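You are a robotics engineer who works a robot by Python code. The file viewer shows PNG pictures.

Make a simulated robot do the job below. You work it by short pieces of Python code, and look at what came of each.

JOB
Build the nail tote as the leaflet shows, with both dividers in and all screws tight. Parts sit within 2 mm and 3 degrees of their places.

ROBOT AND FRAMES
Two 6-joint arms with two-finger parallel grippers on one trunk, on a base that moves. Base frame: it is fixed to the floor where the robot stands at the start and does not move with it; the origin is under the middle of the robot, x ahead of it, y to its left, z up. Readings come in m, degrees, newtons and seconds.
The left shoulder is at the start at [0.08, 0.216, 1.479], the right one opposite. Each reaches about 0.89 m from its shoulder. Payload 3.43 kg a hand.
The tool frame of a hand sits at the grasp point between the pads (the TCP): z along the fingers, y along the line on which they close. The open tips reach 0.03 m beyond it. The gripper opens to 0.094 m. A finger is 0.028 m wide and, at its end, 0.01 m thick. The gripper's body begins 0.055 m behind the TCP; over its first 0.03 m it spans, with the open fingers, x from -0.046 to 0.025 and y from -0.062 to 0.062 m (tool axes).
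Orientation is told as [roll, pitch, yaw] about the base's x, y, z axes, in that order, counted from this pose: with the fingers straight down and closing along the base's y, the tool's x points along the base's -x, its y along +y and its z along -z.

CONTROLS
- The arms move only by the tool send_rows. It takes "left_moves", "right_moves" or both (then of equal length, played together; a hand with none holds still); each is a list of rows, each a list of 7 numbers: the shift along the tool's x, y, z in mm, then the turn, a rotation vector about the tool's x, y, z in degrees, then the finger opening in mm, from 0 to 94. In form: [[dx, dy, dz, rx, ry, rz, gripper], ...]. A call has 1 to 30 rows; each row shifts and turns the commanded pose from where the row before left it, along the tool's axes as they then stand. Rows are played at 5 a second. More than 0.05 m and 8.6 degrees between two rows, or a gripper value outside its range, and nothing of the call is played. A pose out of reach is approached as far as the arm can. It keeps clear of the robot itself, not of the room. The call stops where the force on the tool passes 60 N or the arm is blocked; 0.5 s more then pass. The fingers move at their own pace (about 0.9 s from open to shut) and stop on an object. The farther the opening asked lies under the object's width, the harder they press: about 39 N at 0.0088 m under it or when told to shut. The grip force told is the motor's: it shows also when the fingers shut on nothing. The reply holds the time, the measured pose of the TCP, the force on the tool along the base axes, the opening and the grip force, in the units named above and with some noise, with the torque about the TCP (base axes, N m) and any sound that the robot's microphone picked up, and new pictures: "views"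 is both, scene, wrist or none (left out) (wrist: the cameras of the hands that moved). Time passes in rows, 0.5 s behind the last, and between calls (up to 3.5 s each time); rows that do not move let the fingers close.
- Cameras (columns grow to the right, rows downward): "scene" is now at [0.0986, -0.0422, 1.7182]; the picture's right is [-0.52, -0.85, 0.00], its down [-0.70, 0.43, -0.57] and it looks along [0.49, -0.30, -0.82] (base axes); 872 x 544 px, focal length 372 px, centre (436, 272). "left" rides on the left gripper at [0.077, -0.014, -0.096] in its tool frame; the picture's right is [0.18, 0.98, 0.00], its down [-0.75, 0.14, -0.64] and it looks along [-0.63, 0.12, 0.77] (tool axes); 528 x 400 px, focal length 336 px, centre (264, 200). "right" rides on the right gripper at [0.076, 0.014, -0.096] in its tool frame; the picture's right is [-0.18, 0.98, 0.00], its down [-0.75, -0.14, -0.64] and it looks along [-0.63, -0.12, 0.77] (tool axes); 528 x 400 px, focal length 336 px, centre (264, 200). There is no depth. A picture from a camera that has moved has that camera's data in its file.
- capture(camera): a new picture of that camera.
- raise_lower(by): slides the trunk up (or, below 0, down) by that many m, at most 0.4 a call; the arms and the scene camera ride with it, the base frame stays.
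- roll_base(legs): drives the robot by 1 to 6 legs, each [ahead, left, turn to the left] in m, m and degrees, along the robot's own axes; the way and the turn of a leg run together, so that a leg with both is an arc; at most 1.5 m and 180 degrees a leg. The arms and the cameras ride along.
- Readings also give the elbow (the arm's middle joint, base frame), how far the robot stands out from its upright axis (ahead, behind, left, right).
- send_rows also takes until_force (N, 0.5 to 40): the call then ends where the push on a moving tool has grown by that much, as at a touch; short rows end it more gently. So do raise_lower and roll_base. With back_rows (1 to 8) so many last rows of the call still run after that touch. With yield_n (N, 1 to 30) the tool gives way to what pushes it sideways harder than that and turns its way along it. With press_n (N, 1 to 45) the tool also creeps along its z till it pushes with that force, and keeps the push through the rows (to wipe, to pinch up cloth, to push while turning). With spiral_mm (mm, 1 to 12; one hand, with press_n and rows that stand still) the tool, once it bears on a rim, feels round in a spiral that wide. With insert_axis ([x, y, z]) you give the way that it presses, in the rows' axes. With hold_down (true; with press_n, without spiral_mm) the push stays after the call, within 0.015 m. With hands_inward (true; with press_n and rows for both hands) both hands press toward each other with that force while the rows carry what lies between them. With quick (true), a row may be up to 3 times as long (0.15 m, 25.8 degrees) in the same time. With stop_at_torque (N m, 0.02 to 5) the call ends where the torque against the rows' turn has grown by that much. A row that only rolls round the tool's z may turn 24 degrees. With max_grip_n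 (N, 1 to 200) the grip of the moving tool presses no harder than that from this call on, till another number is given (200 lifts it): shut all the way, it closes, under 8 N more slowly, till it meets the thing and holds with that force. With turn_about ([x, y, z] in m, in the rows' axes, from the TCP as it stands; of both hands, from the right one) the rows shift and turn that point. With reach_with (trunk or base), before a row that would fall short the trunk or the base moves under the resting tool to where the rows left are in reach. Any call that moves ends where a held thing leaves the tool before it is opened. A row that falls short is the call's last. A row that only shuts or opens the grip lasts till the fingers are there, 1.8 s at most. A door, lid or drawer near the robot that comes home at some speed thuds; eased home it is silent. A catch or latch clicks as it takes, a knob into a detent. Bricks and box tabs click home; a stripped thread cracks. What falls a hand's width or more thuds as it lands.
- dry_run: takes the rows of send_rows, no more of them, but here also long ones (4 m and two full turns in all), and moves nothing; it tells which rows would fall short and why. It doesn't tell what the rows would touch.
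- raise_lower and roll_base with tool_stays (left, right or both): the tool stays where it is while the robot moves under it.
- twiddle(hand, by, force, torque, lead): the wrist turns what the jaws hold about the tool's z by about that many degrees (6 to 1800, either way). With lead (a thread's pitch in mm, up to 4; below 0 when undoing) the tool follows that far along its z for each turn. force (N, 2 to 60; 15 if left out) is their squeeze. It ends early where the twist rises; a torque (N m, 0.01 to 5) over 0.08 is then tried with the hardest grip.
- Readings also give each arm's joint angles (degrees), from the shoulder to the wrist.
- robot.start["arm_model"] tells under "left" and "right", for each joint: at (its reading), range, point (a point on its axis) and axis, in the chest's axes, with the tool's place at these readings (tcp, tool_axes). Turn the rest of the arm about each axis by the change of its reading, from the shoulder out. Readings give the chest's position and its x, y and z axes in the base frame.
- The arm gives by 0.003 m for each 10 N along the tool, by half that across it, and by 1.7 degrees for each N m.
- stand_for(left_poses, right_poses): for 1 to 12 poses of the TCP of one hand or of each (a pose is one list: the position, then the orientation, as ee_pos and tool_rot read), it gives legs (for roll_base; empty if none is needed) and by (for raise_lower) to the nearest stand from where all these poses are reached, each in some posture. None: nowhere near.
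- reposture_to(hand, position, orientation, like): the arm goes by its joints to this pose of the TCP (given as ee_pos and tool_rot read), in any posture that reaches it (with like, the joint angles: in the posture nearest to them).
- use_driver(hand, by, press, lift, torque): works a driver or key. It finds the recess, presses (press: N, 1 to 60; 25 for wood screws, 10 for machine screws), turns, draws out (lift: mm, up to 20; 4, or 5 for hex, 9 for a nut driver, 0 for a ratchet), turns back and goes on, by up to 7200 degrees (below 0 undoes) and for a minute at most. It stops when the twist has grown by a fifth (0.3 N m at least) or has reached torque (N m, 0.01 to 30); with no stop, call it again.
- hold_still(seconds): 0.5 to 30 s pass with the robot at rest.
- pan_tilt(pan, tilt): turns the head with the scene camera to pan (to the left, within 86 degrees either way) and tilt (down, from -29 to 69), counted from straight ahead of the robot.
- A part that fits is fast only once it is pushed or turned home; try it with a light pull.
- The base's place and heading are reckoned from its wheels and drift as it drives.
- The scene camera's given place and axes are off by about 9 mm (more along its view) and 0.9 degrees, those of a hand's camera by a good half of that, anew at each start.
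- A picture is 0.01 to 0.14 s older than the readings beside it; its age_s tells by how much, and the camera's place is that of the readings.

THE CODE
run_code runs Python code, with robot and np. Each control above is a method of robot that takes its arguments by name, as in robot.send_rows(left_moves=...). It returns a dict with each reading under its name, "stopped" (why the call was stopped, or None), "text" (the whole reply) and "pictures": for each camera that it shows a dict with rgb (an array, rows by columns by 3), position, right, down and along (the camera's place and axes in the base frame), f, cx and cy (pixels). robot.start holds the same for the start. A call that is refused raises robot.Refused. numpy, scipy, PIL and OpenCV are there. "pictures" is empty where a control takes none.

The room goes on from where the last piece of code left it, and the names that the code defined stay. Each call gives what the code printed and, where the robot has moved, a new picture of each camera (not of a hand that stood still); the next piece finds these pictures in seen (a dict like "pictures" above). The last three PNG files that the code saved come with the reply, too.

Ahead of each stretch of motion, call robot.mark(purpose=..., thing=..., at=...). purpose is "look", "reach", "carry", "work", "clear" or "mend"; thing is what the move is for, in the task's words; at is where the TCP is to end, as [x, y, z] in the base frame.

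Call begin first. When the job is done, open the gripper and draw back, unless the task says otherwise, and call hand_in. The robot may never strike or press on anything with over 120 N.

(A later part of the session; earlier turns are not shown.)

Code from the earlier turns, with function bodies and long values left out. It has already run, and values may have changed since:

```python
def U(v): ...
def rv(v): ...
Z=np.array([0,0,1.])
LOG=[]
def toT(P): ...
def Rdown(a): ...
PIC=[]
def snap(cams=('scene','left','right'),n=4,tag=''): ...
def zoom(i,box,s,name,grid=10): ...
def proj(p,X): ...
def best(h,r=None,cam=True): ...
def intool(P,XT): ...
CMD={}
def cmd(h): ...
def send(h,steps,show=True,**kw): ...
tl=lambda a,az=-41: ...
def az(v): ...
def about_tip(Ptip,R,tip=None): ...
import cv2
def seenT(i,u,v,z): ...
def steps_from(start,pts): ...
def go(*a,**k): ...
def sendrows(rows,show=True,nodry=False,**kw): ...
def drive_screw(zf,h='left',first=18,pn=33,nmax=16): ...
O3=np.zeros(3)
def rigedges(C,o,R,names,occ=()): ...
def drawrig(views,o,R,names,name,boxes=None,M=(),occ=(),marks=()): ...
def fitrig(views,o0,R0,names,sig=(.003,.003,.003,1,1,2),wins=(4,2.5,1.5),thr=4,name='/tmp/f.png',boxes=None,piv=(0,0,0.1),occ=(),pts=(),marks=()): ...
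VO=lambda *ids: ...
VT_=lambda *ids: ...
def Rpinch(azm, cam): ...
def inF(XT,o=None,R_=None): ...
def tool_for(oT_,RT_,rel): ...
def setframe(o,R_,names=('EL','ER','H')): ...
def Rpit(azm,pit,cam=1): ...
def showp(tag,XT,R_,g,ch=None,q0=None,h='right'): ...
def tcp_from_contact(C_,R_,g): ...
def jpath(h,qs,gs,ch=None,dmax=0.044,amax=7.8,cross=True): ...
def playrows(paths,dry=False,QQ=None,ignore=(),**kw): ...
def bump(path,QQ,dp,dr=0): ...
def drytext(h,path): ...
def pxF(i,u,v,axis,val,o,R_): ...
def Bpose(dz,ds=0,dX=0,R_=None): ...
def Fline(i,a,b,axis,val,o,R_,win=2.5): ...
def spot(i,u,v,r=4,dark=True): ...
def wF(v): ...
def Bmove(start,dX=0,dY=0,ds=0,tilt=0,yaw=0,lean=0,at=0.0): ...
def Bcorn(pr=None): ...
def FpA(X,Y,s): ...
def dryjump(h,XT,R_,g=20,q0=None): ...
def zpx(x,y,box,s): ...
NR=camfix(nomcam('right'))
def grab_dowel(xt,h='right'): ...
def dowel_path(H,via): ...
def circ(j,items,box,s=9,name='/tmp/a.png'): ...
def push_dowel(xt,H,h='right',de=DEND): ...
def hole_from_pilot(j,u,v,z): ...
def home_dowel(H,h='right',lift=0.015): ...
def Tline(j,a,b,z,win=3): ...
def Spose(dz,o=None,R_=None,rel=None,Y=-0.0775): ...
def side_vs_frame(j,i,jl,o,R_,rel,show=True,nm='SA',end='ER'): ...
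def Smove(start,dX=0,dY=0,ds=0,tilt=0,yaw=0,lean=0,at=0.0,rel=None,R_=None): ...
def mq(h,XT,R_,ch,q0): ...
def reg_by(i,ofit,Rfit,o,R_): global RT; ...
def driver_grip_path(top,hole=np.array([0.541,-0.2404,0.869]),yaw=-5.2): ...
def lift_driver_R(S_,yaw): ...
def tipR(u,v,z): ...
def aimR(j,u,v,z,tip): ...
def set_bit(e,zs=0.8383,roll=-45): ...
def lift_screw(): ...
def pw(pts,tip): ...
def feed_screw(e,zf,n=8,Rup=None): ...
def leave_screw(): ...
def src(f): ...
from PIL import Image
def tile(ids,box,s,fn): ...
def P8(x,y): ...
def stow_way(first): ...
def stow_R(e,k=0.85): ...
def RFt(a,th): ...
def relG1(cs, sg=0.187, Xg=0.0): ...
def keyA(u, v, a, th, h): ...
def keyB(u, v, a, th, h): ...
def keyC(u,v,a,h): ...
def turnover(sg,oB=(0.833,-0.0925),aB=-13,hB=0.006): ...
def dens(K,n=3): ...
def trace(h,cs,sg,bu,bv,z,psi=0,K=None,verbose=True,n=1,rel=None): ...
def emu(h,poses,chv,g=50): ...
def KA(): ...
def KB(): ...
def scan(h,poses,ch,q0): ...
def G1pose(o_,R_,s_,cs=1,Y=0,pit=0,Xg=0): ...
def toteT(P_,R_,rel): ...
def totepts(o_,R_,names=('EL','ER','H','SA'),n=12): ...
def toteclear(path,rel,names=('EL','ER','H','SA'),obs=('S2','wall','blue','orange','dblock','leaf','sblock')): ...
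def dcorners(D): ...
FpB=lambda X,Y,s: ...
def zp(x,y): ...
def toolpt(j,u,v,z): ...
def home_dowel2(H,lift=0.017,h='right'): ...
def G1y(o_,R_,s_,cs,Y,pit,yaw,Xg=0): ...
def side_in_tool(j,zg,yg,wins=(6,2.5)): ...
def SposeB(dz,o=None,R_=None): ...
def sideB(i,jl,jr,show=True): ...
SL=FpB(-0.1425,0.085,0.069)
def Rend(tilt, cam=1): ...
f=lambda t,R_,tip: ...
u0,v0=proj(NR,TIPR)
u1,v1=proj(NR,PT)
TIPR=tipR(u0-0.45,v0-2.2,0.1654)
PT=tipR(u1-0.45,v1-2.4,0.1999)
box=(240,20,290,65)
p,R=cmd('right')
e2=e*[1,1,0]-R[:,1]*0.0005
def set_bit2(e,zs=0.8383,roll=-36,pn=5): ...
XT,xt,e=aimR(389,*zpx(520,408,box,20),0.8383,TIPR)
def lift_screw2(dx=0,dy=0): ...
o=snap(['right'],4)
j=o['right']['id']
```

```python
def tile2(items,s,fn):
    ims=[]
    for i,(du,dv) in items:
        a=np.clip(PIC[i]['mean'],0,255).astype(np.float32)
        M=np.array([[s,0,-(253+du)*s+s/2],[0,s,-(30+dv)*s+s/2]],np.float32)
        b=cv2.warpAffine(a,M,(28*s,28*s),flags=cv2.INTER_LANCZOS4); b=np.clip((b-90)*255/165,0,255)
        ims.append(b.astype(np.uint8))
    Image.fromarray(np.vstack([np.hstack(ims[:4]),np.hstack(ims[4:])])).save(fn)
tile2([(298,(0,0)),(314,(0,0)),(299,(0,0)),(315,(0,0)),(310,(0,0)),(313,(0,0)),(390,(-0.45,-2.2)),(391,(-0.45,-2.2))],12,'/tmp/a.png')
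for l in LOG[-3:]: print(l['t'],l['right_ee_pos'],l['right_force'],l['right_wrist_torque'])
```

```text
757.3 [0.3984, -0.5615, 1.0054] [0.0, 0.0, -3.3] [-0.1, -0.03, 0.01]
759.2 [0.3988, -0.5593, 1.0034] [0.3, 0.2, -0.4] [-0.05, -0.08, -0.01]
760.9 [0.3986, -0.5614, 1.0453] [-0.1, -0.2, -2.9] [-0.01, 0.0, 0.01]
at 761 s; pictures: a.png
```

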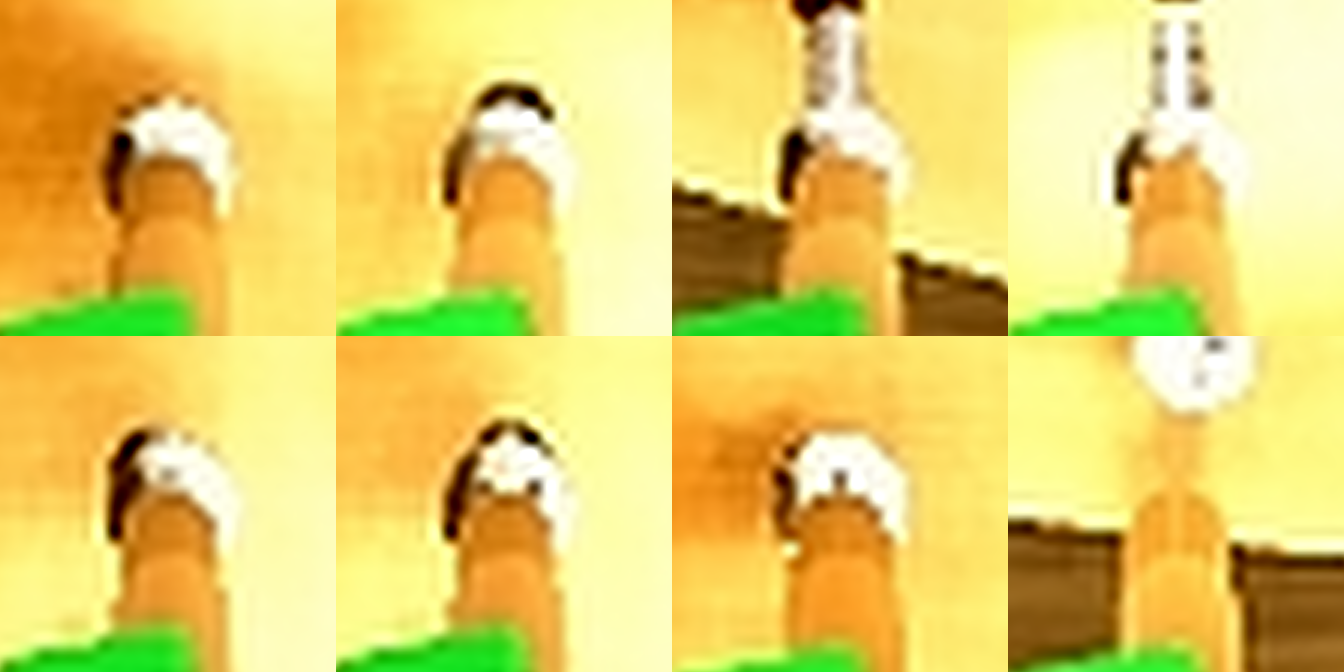

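```python
XT,xt,e=aimR(391,*zpx(498,330,(240,10,290,65),18),0.8383,TIPR)
pm,Rm=best('right'); R2=rv(-Z*15)@Rm; tgt=about_tip(pm+Rm@TIPR+e+Z*0.0065,R2,TIPR)
robot.mark(purpose='mend',thing='screw',at=list(map(float,tgt)))
r=go(right=[(tgt,R2,0)],speed=0.6,tail=1,show=False)
o=snap(['right'],4); j=o['right']['id']; print(toT(best('right')[0]))
zoom(j,box,20,'/tmp/a.png',False)
```

```text
target [ 0.5176 -0.4643  0.8383] in tool [  2.3  -0.5 207.8] error [  0.5   0.6 -42.4]
pics {'right': 392}
[ 0.5198 -0.4633  1.01  ]
at 762 s; pictures: scene, right, a.png
```

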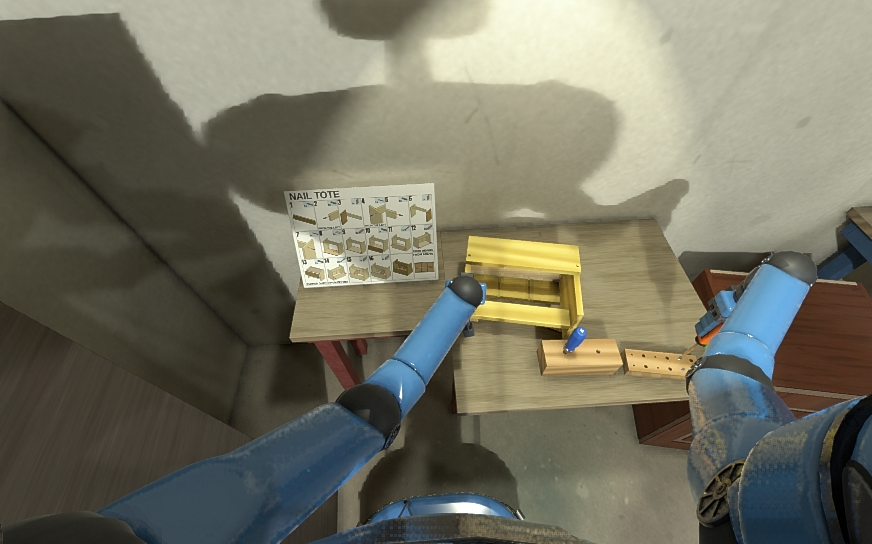

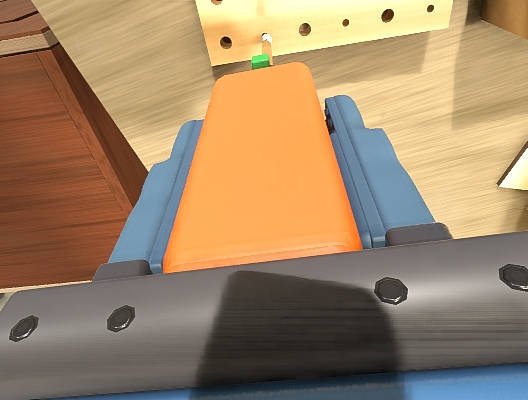

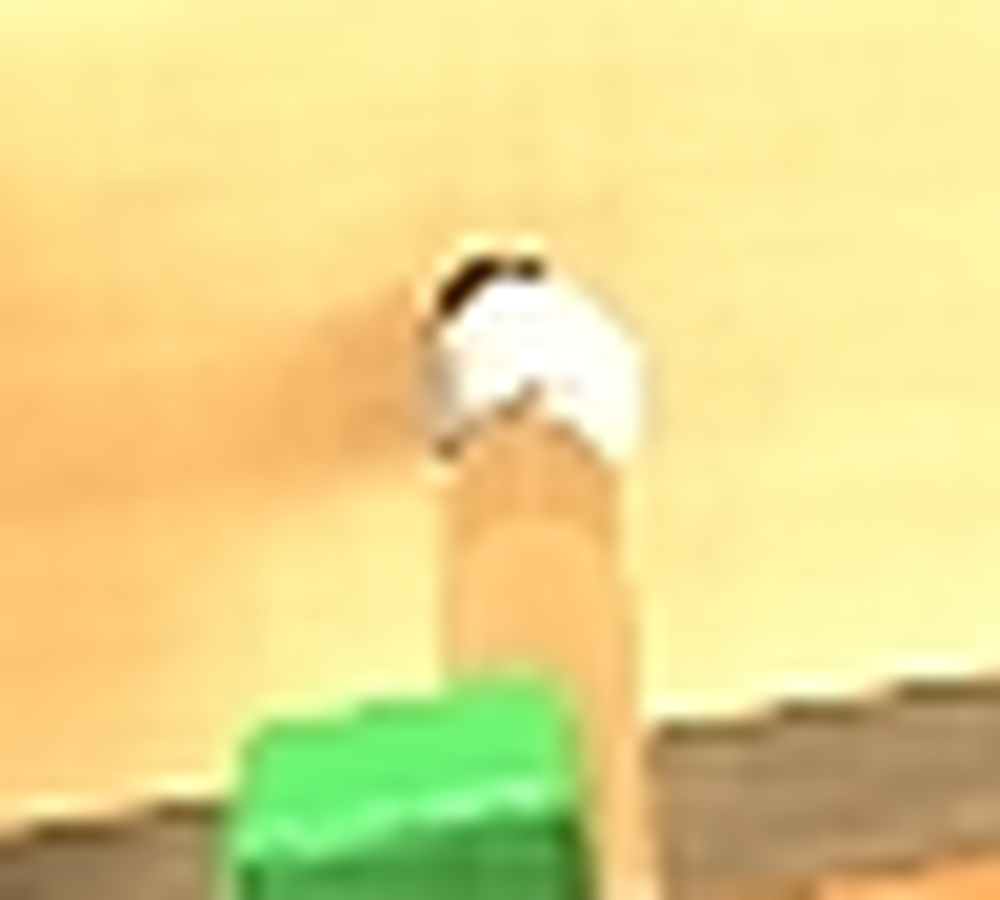

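```python
XT,xt,e=aimR(392,*zpx(522,388,box,20),0.8383,TIPR); xh_=intool(PIC[392],seenT(392,*zpx(497,328,box,20),0.8302)); print('hole in tool',xh_*1000)
r=send('right',[(e*[0.8,0.8,0]-Z*0.002,O3,0)]+[(-Z*0.002,O3,0)]*6,until_force=3,show=False)
p,R=best('right'); print('touch',r['stopped'] is not None,round((toT(p)[2]-0.8383)*1000,1),toT(p+R@TIPR))
rows=[[0,0,0,0,0,0,0]]*1+[[0,-0.2,0,0,0,-6,0]]*4+[[0,0,0,0,0,0,0]]*2
r=sendrows({'right':rows},False,press_n=5,turn_about=[float(x) for x in TIPR])
p,R=best('right'); print('after roll',round((toT(p)[2]-0.8383)*1000,1),toT(p+R@TIPR),r['right_force'],r['right_wrist_torque'],'yaw',az(-R[:,0]))
o=snap(['right'],4); j=o['right']['id']; zoom(j,box,20,'/tmp/a.png',False)
```

```text
target [ 0.5161 -0.4628  0.8383] in tool [  3.2  -1.5 172. ] error [-0.5 -0.1 -6.6]
hole in tool [  3.3965  -2.4584 180.0567]
touch True 166.0 [ 0.5164 -0.4639  0.8389]
after roll 164.8 [ 0.516  -0.4645  0.8377] [0.4, -0.3, 3.1] [-0.01, 0.0, 0.0] yaw 14.770982154588907
pics {'right': 393}
at 766 s; pictures: scene, right, a.png
```

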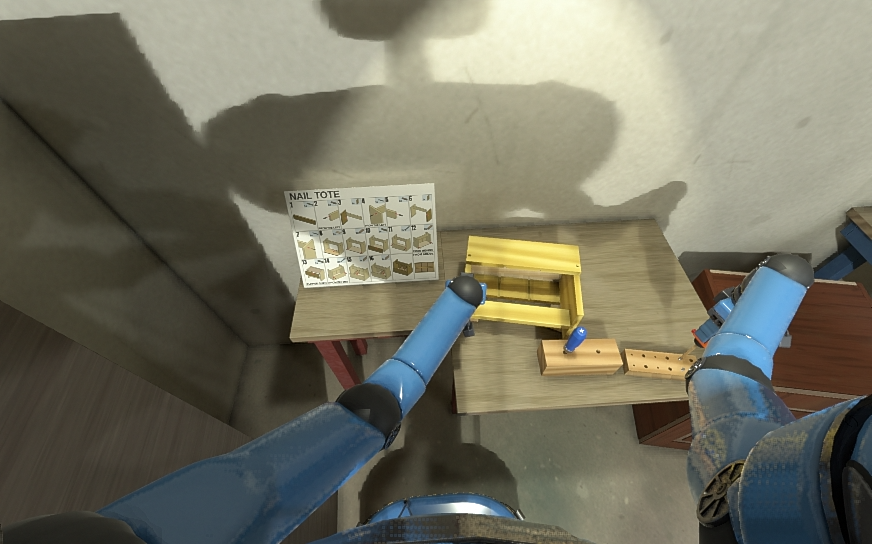

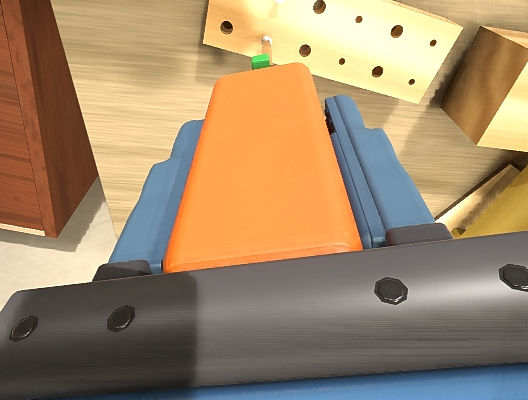

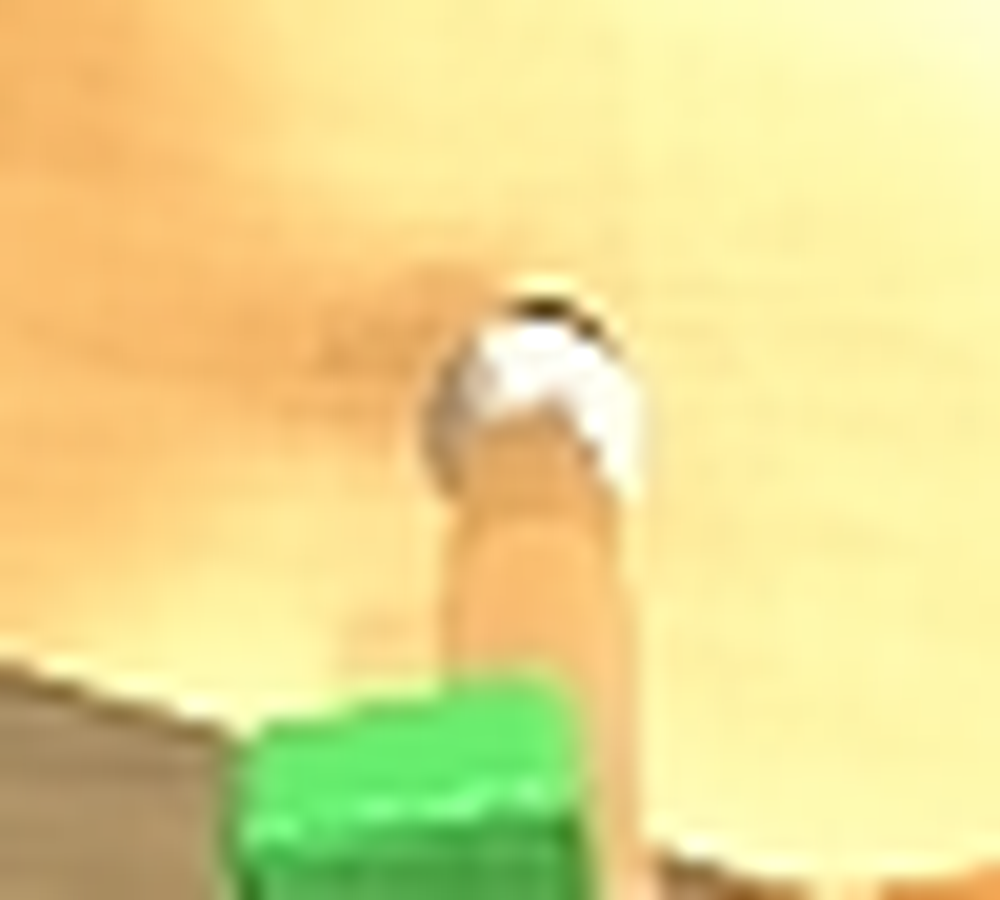

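```python
p,R=best('right')
robot.mark(purpose='carry',thing='screw',at=list(map(float,p+Z*0.044)))
r=send('right',[(Z*0.003+R@[0,0.0005,0],O3,0),(Z*0.004,O3,0),(Z*0.006,O3,0),(Z*0.007,O3,0)],show=False); CMD.pop('right',None); print(r['right_force'],toT(best('right')[0]))
o=snap(['right'],4); j=o['right']['id']; zoom(j,(240,10,290,65),18,'/tmp/a.png',False)
```

```text
[0.3, 0.5, -3.3] [ 0.519  -0.4626  1.0208]
pics {'right': 394}
at 769 s; pictures: scene, right, a.png
```

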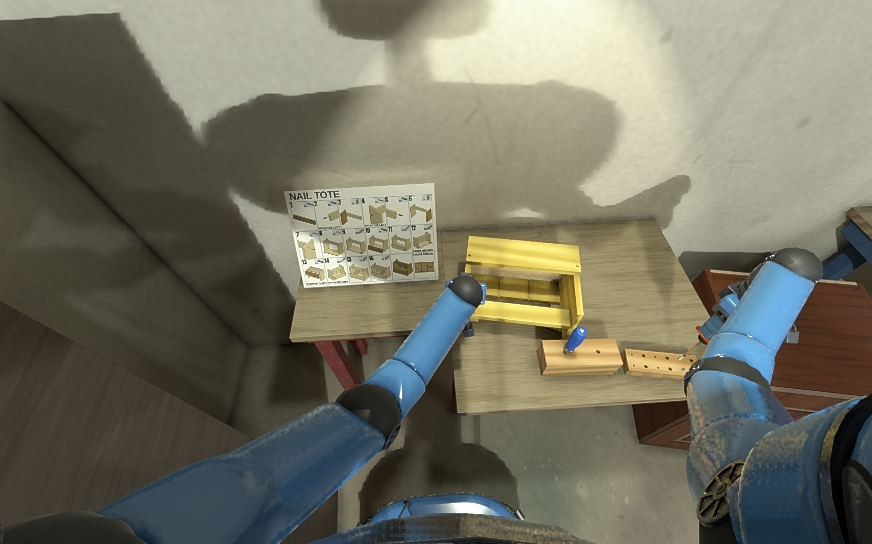

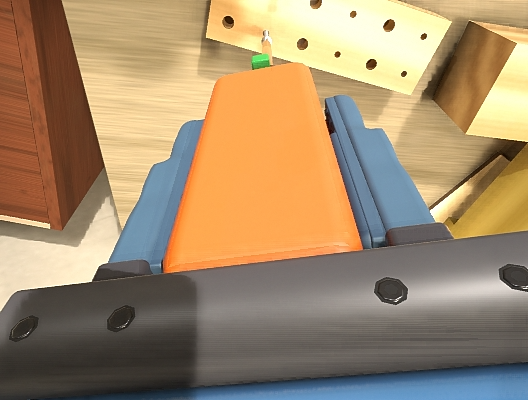

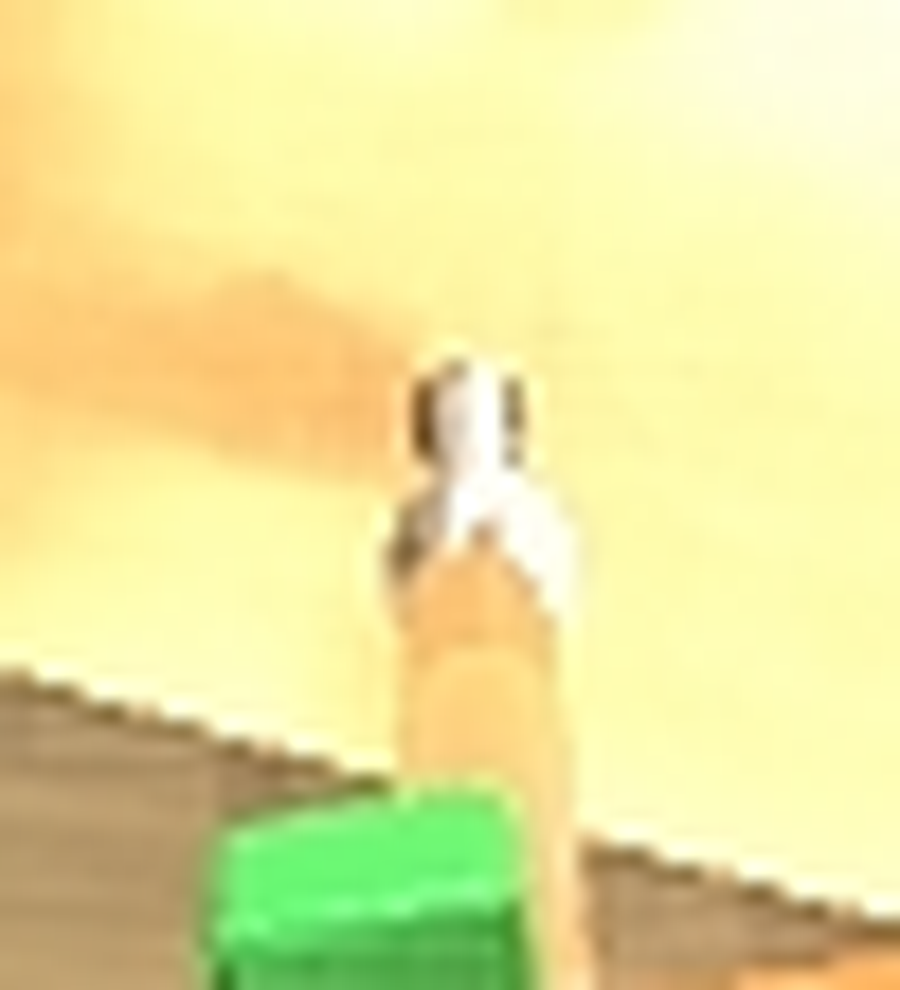

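```python
p,R=best('right'); t0=toT(p+R@PT); print(t0)
r=send('right',[(Z*0.008,O3,0),(Z*0.012,O3,0)],show=False)
W=pw([((0.535,-0.458,0.86),tl(1,-40)@Rdown(13)),((0.63,-0.42,0.91),tl(3,-38)@Rdown(10)),((0.735,-0.31,0.985),tl(5,-26)@Rdown(5)),((0.772,-0.16,0.999),tl(2,-15)@Rdown(0)),((0.792,0.02,0.995),Rdown(-3)),((SL[0],SL[1],SL[2]+0.008),Rdown(-3))],PT)
p=go(right=W,dry=True,speed=0.7,blend=0.45)
print([np.round(toT(P_+R_@PT),3).tolist() for P_,R_,g in p['right']])
robot.mark(purpose='carry',thing='screw',at=list(map(float,W[-1][0])))
r=go(right=W,speed=0.7,blend=0.45,tail=1)
o=snap(['right'],4); j=o['right']['id']; box=(240,10,290,65)
zoom(j,box,18,'/tmp/a.png',False)
```

```text
[ 0.5152 -0.4643  0.8209]
right rows 22 min margin 6.5 max step 4.6 end [  -8.   64.    0.   36.   -0. -100.   11.]
every row is in reach
[[0.529, -0.46, 0.853], [0.555, -0.45, 0.871], [0.583, -0.439, 0.885], [0.611, -0.428, 0.9], [0.636, -0.413, 0.915], [0.657, -0.392, 0.929], [0.677, -0.37, 0.944], [0.698, -0.349, 0.958], [0.718, -0.328, 0.973], [0.735, -0.303, 0.985], [0.744, -0.272, 0.989], [0.752, -0.24, 0.991], [0.76, -0.208, 0.994], [0.768, -0.176, 0.997], [0.774, -0.144, 0.999], [0.777, -0.112, 0.998], [0.781, -0.079, 0.997], [0.785, -0.047, 0.996], [0.788, -0.015, 0.996], [0.792, 0.017, 0.994], [0.794, 0.049, 0.988], [0.795, 0.063, 0.984]]
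right rows 22 min margin 6.5 max step 4.6 end [  -8.   64.    0.   36.   -0. -100.   11.]
t 774.7 stopped: None
  left [0.6979, -0.0699, 0.9563] [-0.2, -34.7, -25.4] F [-0.3, 0.9, 0.7]  T [-0.03, -0.07, -0.09] w 0.0191 gf 39.2
  right [0.7972, -0.1131, 1.1833] [-0.2, -0.1, -16.3] F [-0.7, -0.3, -3.1]  T [-0.02, -0.01, 0.0] w 0.0461 gf 39.1
  > stops so far: 2, the hardest at 89 N
   right T [0.7981 0.0665 1.1826] err mm [ 0.2  2.6 -1.5] deg 0.45
pics {'right': 395}
at 775 s; pictures: scene, right, a.png
```

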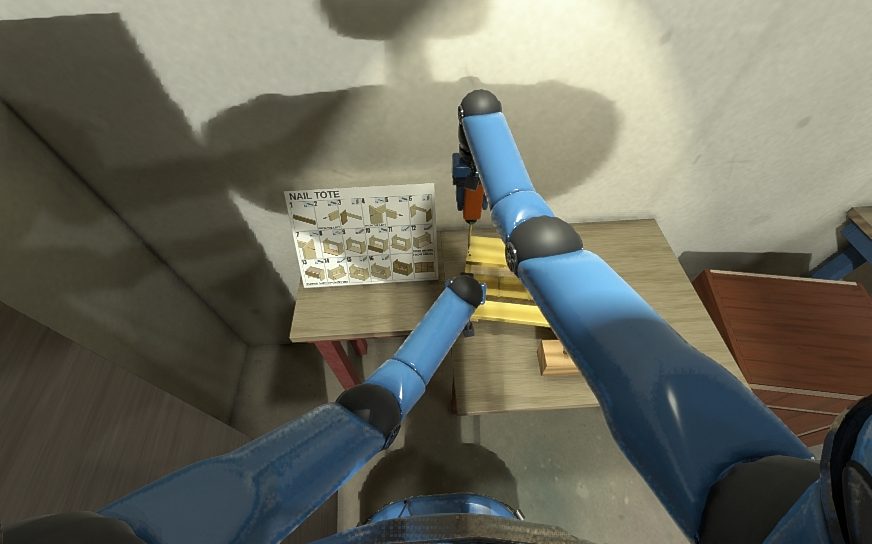

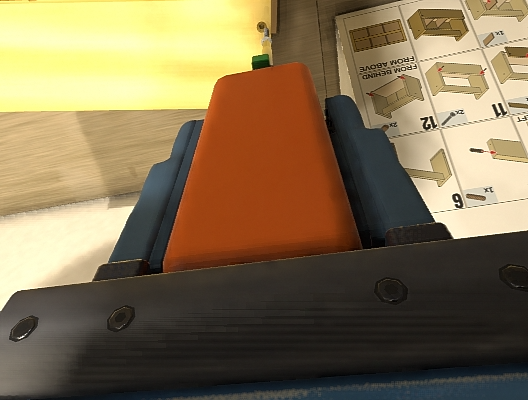

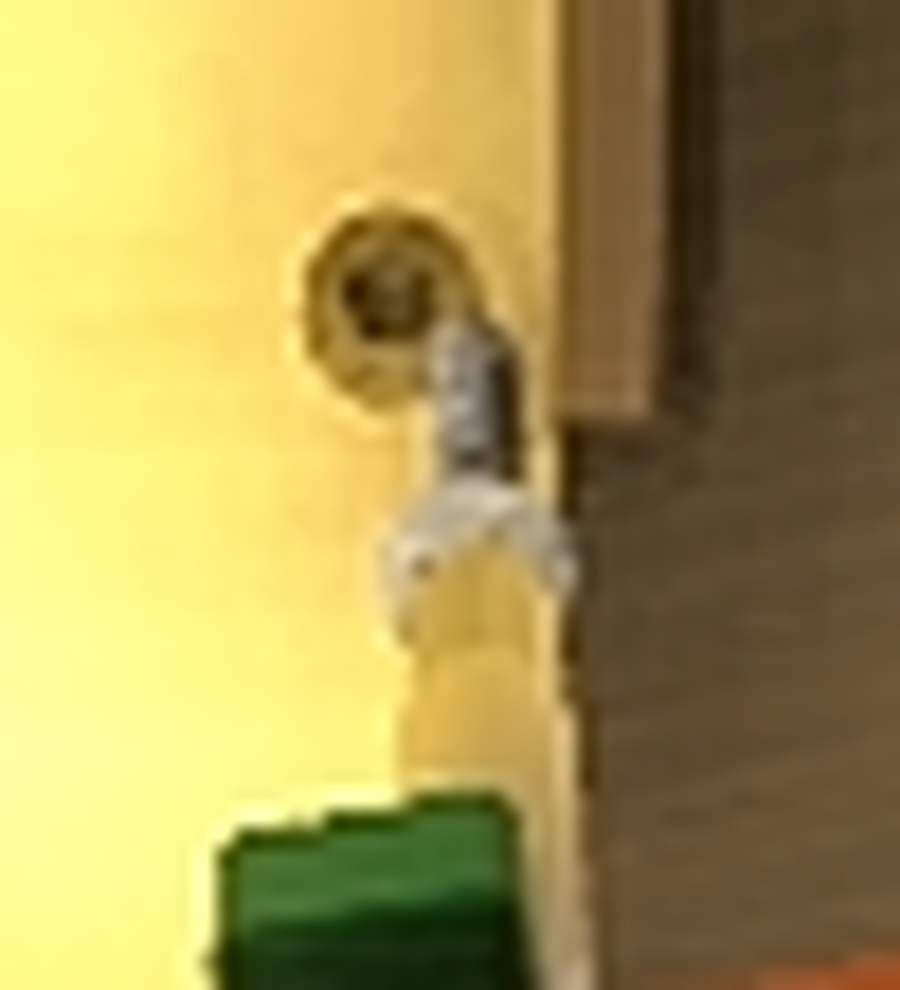

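```python
PT=tipR(*zpx(472,340,box,18),0.1999); print(PT)
XT,xt,e=aimR(395,*zpx(390,310,box,18),SL[2],PT)
r=send('right',[(e*[0.75,0.75,0]*0.6-Z*0.0015,O3,0),(e*[0.75,0.75,0]*0.4-Z*0.0015,O3,0),(O3,O3,0)],show=False)
o=snap(['right'],4); j=o['right']['id']; print(toT(best('right')[0]))
zoom(j,box,18,'/tmp/a.png',False)
```

```text
[ 0.0039 -0.0014  0.1999]
target [0.7925 0.0612 0.9762] in tool [  4.5  -5.  205.3] error [-1.7 -3.3 -5.4]
pics {'right': 396}
[0.7962 0.0632 1.1804]
at 775 s; pictures: scene, right, a.png
```

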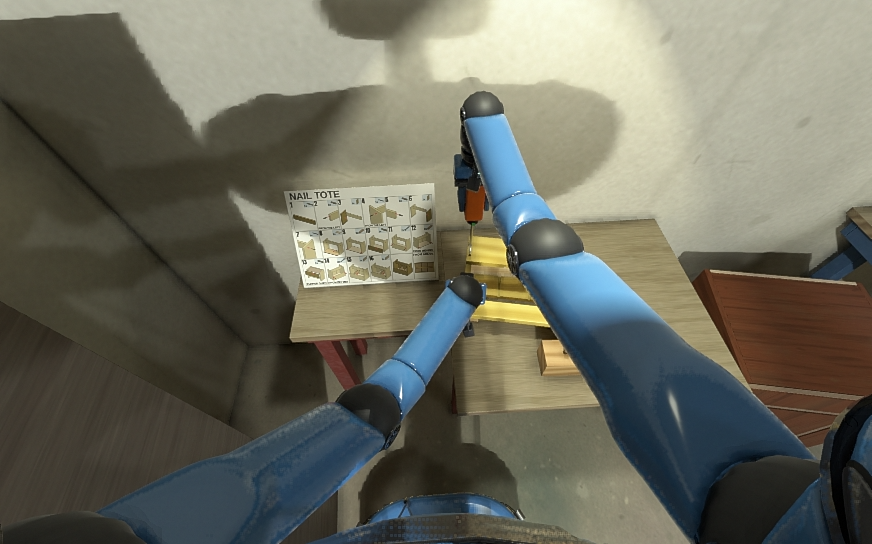

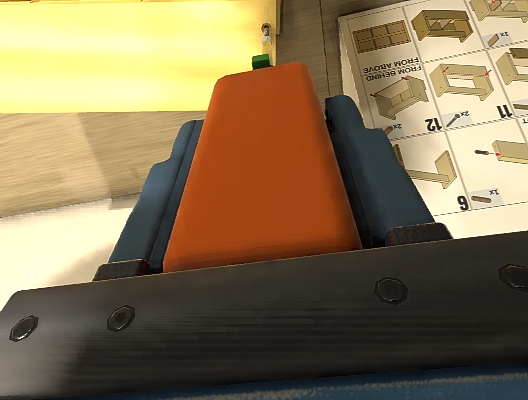

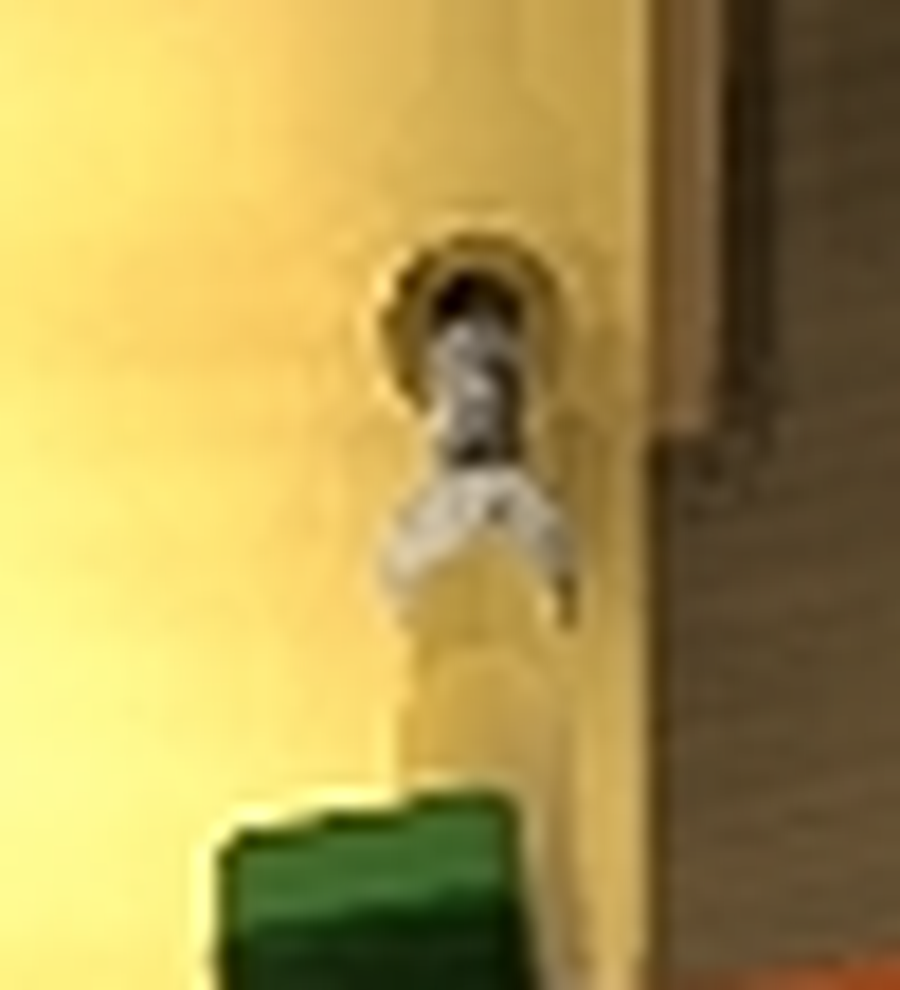

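```python
def feed_screw2(e,zf,n=10,ax=np.array([0.014,-0.004,1.0])):
    pm,Rm=best('right'); pc,Rc=cmd('right'); dn=-Z
    wv=np.degrees(np.cross(Rm@U(ax),dn)); pt0=pc+Rc@PT+e*[1,1,0]; pts=[]
    for k in range(1,n+1):
        R_=rv(wv*min(1,k/5))@Rc; pts.append((about_tip(pt0+dn*0.003*k,R_,PT),R_,0))
    robot.mark(purpose='work',thing='screw',at=list(map(float,pm+dn*0.034)))
    r=send('right',steps_from((pc,Rc),pts),until_force=3,show=False); p,R=best('right')
    print('stopped',r['stopped'] is not None,'above',round((toT(p)[2]-zf)*1000,1),'lean',np.degrees(np.cross(R@U(ax),dn)).round(2),r['right_force'],r['right_wrist_torque']); return r
XT,xt,e=aimR(396,*zpx(474,328,box,18),SL[2],PT)
r=feed_screw2(e*0.7,SL[2])
o=snap(['right'],4); j=o['right']['id']; print(toT(best('right')[0]), r['left_force'])
zoom(j,box,18,'/tmp/a.png',False)
```

```text
target [0.7924 0.0621 0.9762] in tool [  3.4  -1.4 204. ] error [ 0.4 -0.2 -4.1]
stopped True above 180.1 lean [-0.    0.13  0.  ] [0.1, 0.5, -0.4] [0.02, 0.01, 0.0]
pics {'right': 397}
[0.7937 0.0616 1.1563] [0.7, -0.7, 0.8]
at 778 s; pictures: scene, right, a.png
```

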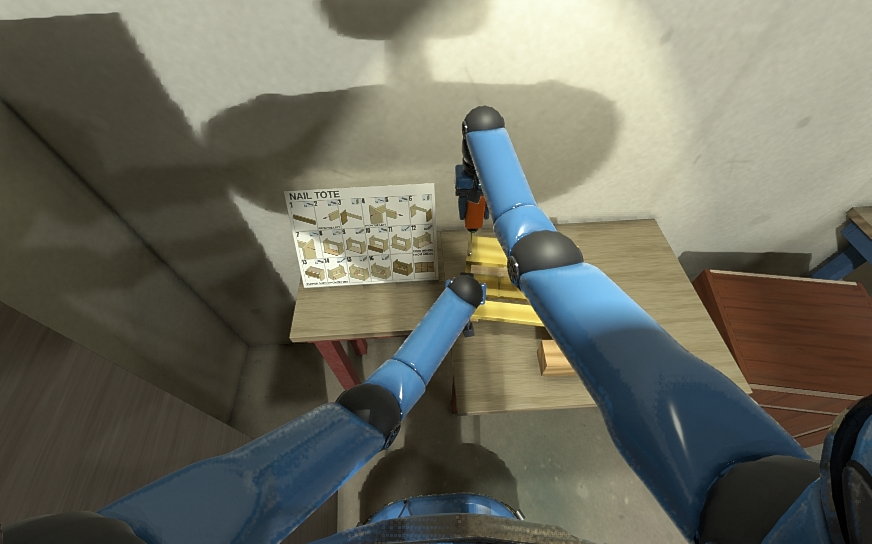

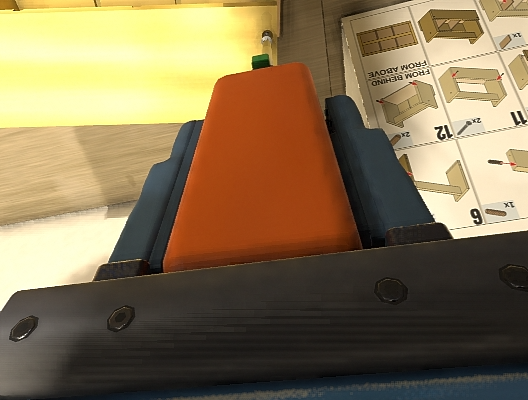

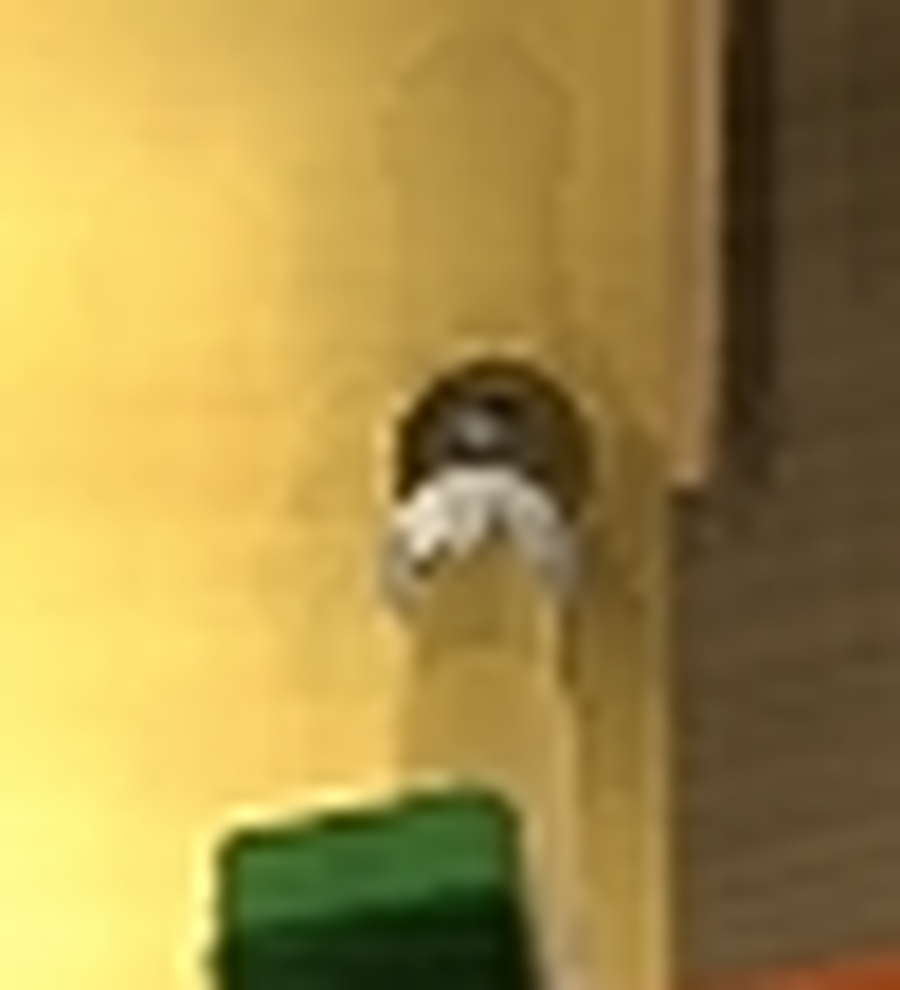

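```python
p,R=best('right')
r=send('right',[(R[:,1]*0.0005,O3,0)],show=False)
r=drive_screw(SL[2],h='right')
print(r['left_force'],r['left_wrist_torque'])
o=snap(['right'],4); j=o['right']['id']
zoom(j,box,18,'/tmp/a.png',False)
```

```text
782.5 above 167.7 [-2.4, 0.8, 25.4] [0.05, 0.39, 0.42] None None
783.6 above 163.8 [-2.2, 0.6, 27.3] [0.11, 0.44, 0.49] None None
784.8 above 162.2 [-3.6, -1.2, 30.1] [0.06, 0.59, 0.72] click None
[7.4, -2.9, -0.8] [0.01, 0.08, -0.17]
pics {'right': 398}
at 785 s; pictures: scene, right, a.png
```

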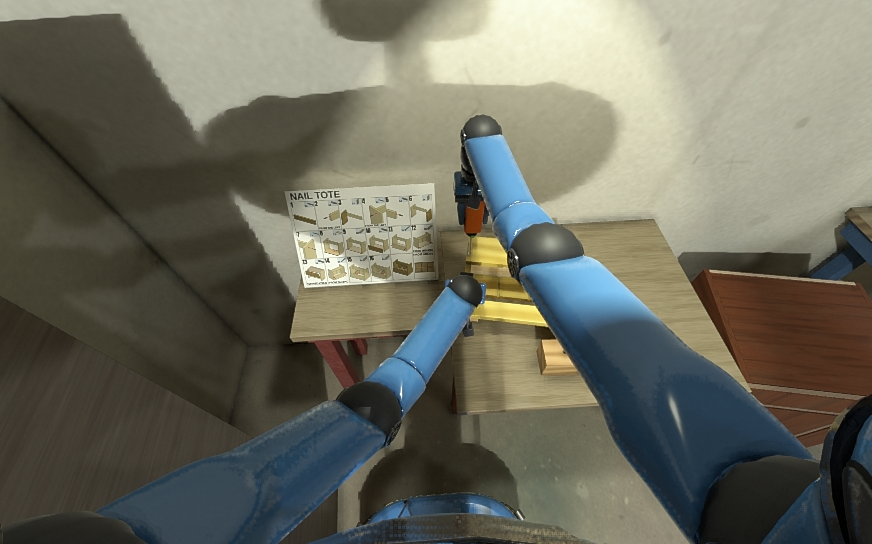

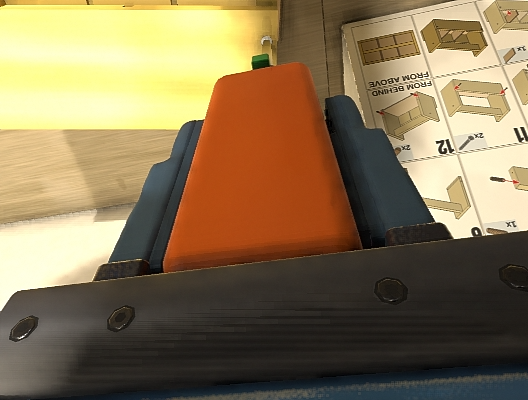

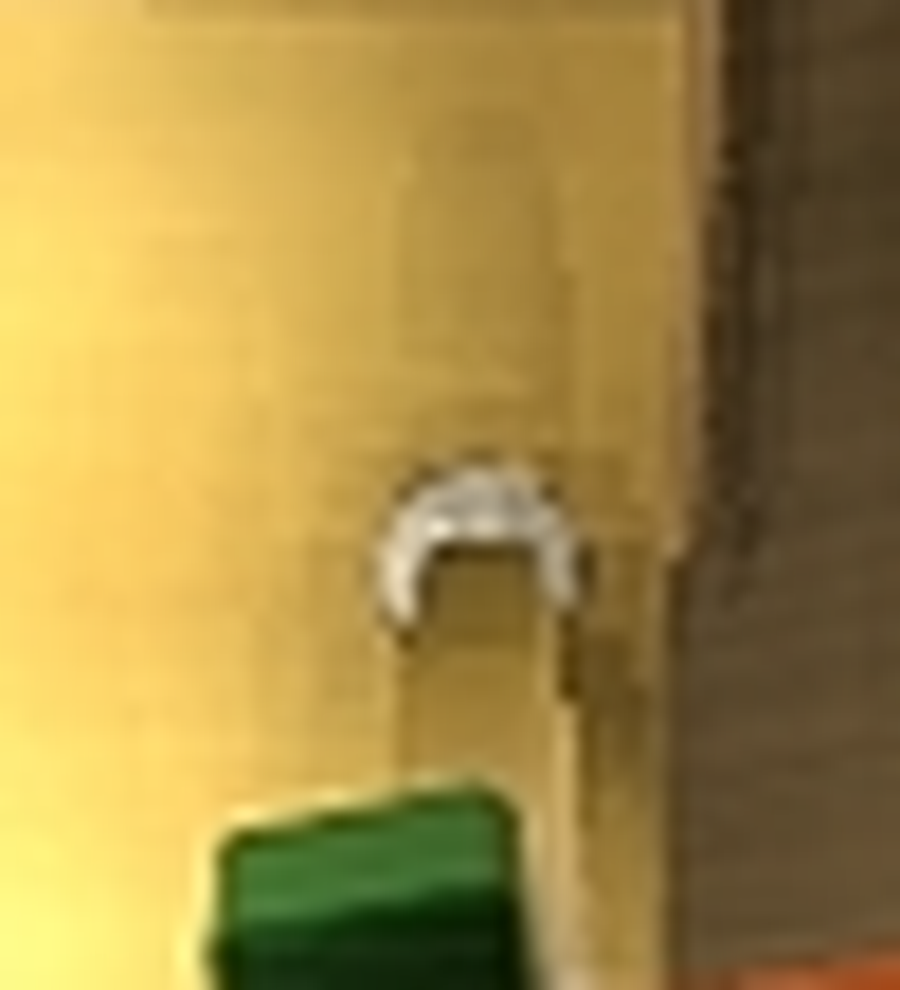

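```python
robot.mark(purpose='clear',thing='screw',at=list(map(float,best('right')[0]+Z*0.022)))
r=leave_screw()
o=snap(['right'],3); zoom(o['right']['id'],box,12,'/tmp/b.png',False)
S_=np.array([0.4872,-0.4575,0.8383])
W=pw([((0.782,-0.06,1.005),Rdown(-5)),((0.745,-0.26,1.0),tl(3,-20)@Rdown(-10)),((0.62,-0.40,0.925),tl(3,-35)@Rdown(-20)),((0.51,-0.452,0.868),Rdown(-29)),((S_[0],S_[1],S_[2]+0.010),Rdown(-30))],TIPR)
robot.mark(purpose='reach',thing='screw',at=list(map(float,W[-1][0])))
r=go(right=W,speed=0.8,blend=0.45,tail=1)
o=snap(['right'],4); j=o['right']['id']; box=(240,20,290,65); zoom(j,box,20,'/tmp/a.png',False)
```

```text
[-0.1, 0.3, -2.6] [0.7933 0.0625 1.1588]
pics {'right': 399}
right rows 19 min margin 9.5 max step 3.5 end [ 51.  35.   0.  61.   0. -96. -22.]
t 790.1 stopped: None
  left [0.6976, -0.0695, 0.9565] [0.0, -34.8, -25.6] F [-1.3, 1.6, 0.3]  T [-0.01, -0.05, -0.11] w 0.0191 gf 39.0
  right [0.3716, -0.5494, 1.0178] [-0.1, 0.0, -43.8] F [-0.2, 0.0, -2.2]  T [0.03, 0.03, 0.01] w 0.0461 gf 38.6
  > stops so far: 2, the hardest at 89 N
   right T [ 0.4898 -0.4586  1.0169] err mm [-0.5 -0.7  3.2] deg 0.13
pics {'right': 400}
at 790 s; pictures: scene, right, b.png, a.png
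```

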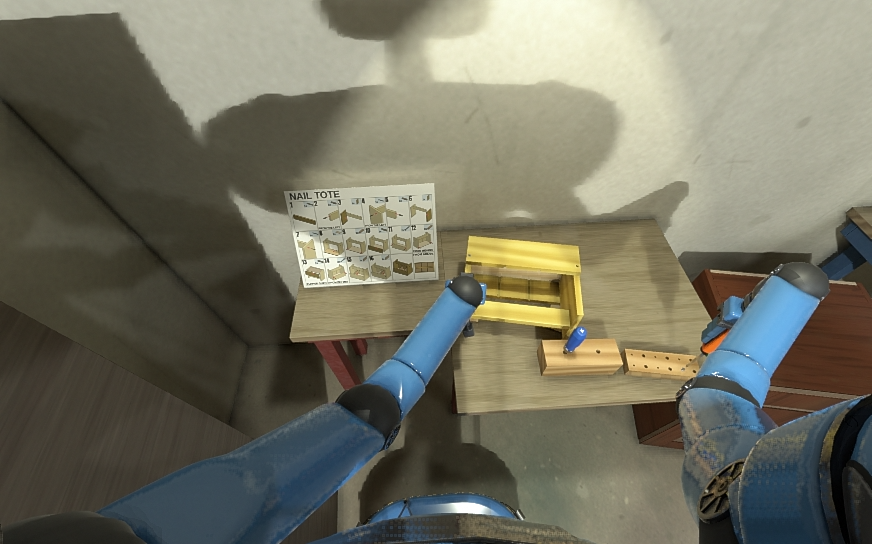

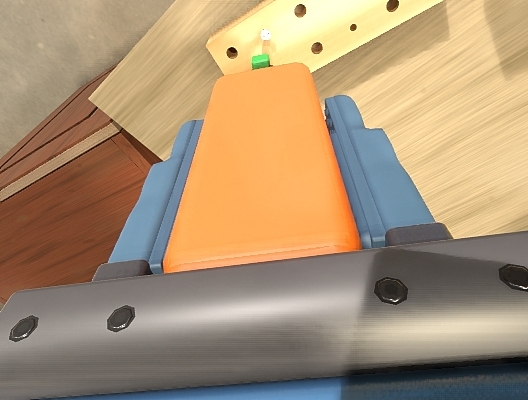

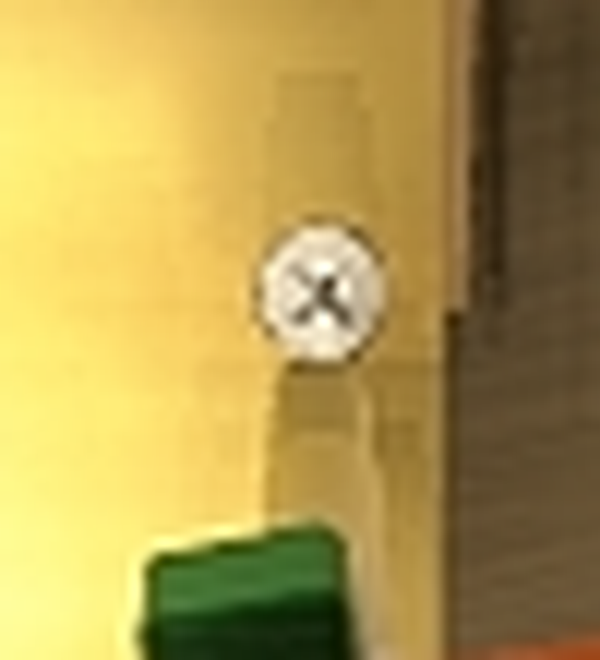

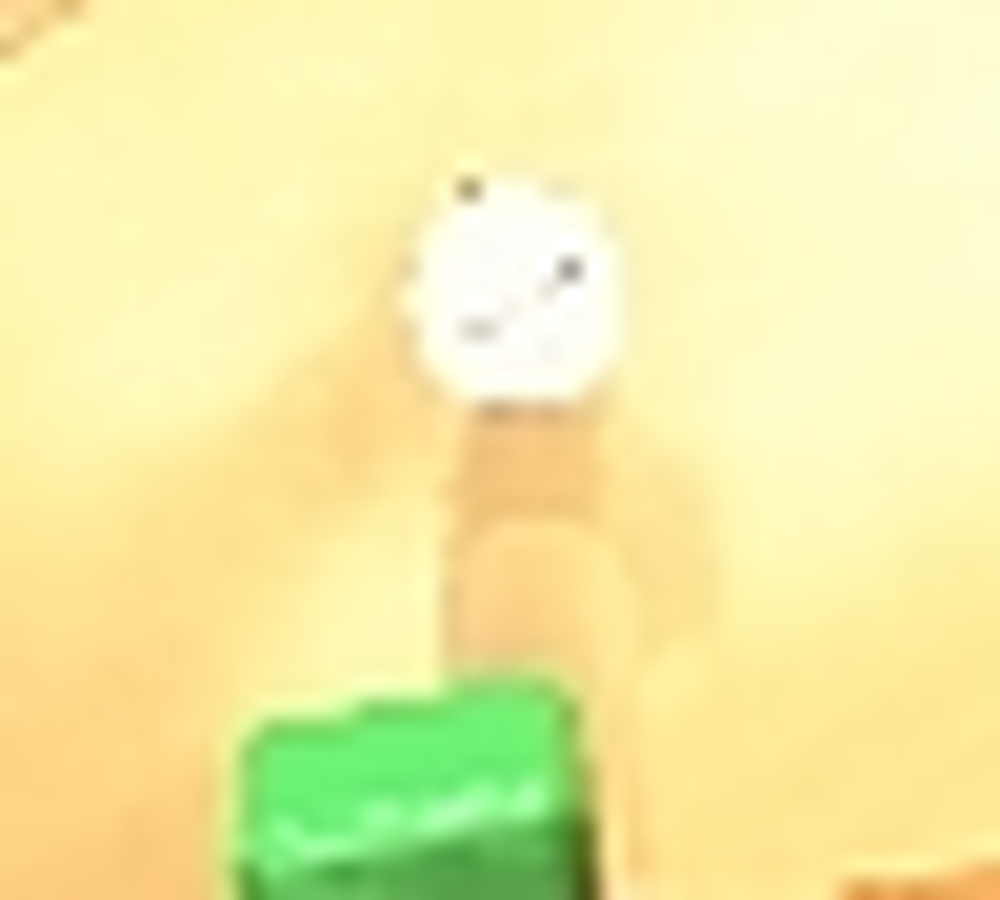

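```python
TIPR=tipR(*zpx(532,436,box,20),0.1651); print(TIPR)
XT,xt,e=aimR(400,*zpx(517,295,box,20),0.8383,TIPR)
e2=e*[1,1,0]
r=send('right',[(e2*0.5-Z*0.004,O3,0),(e2*0.3-Z*0.004,O3,0),(O3,O3,0)],show=False)
o=snap(['right'],4); j=o['right']['id']; zoom(j,box,20,'/tmp/a.png',False); print(toT(best('right')[0]))
```

```text
[ 0.0032 -0.0011  0.1651]
target [ 0.4847 -0.4568  0.8383] in tool [  5.1  -1.4 177.1] error [ -1.5   1.1 -12. ]
pics {'right': 401}
[ 0.4891 -0.4576  1.0072]
at 791 s; pictures: scene, right, a.png
```

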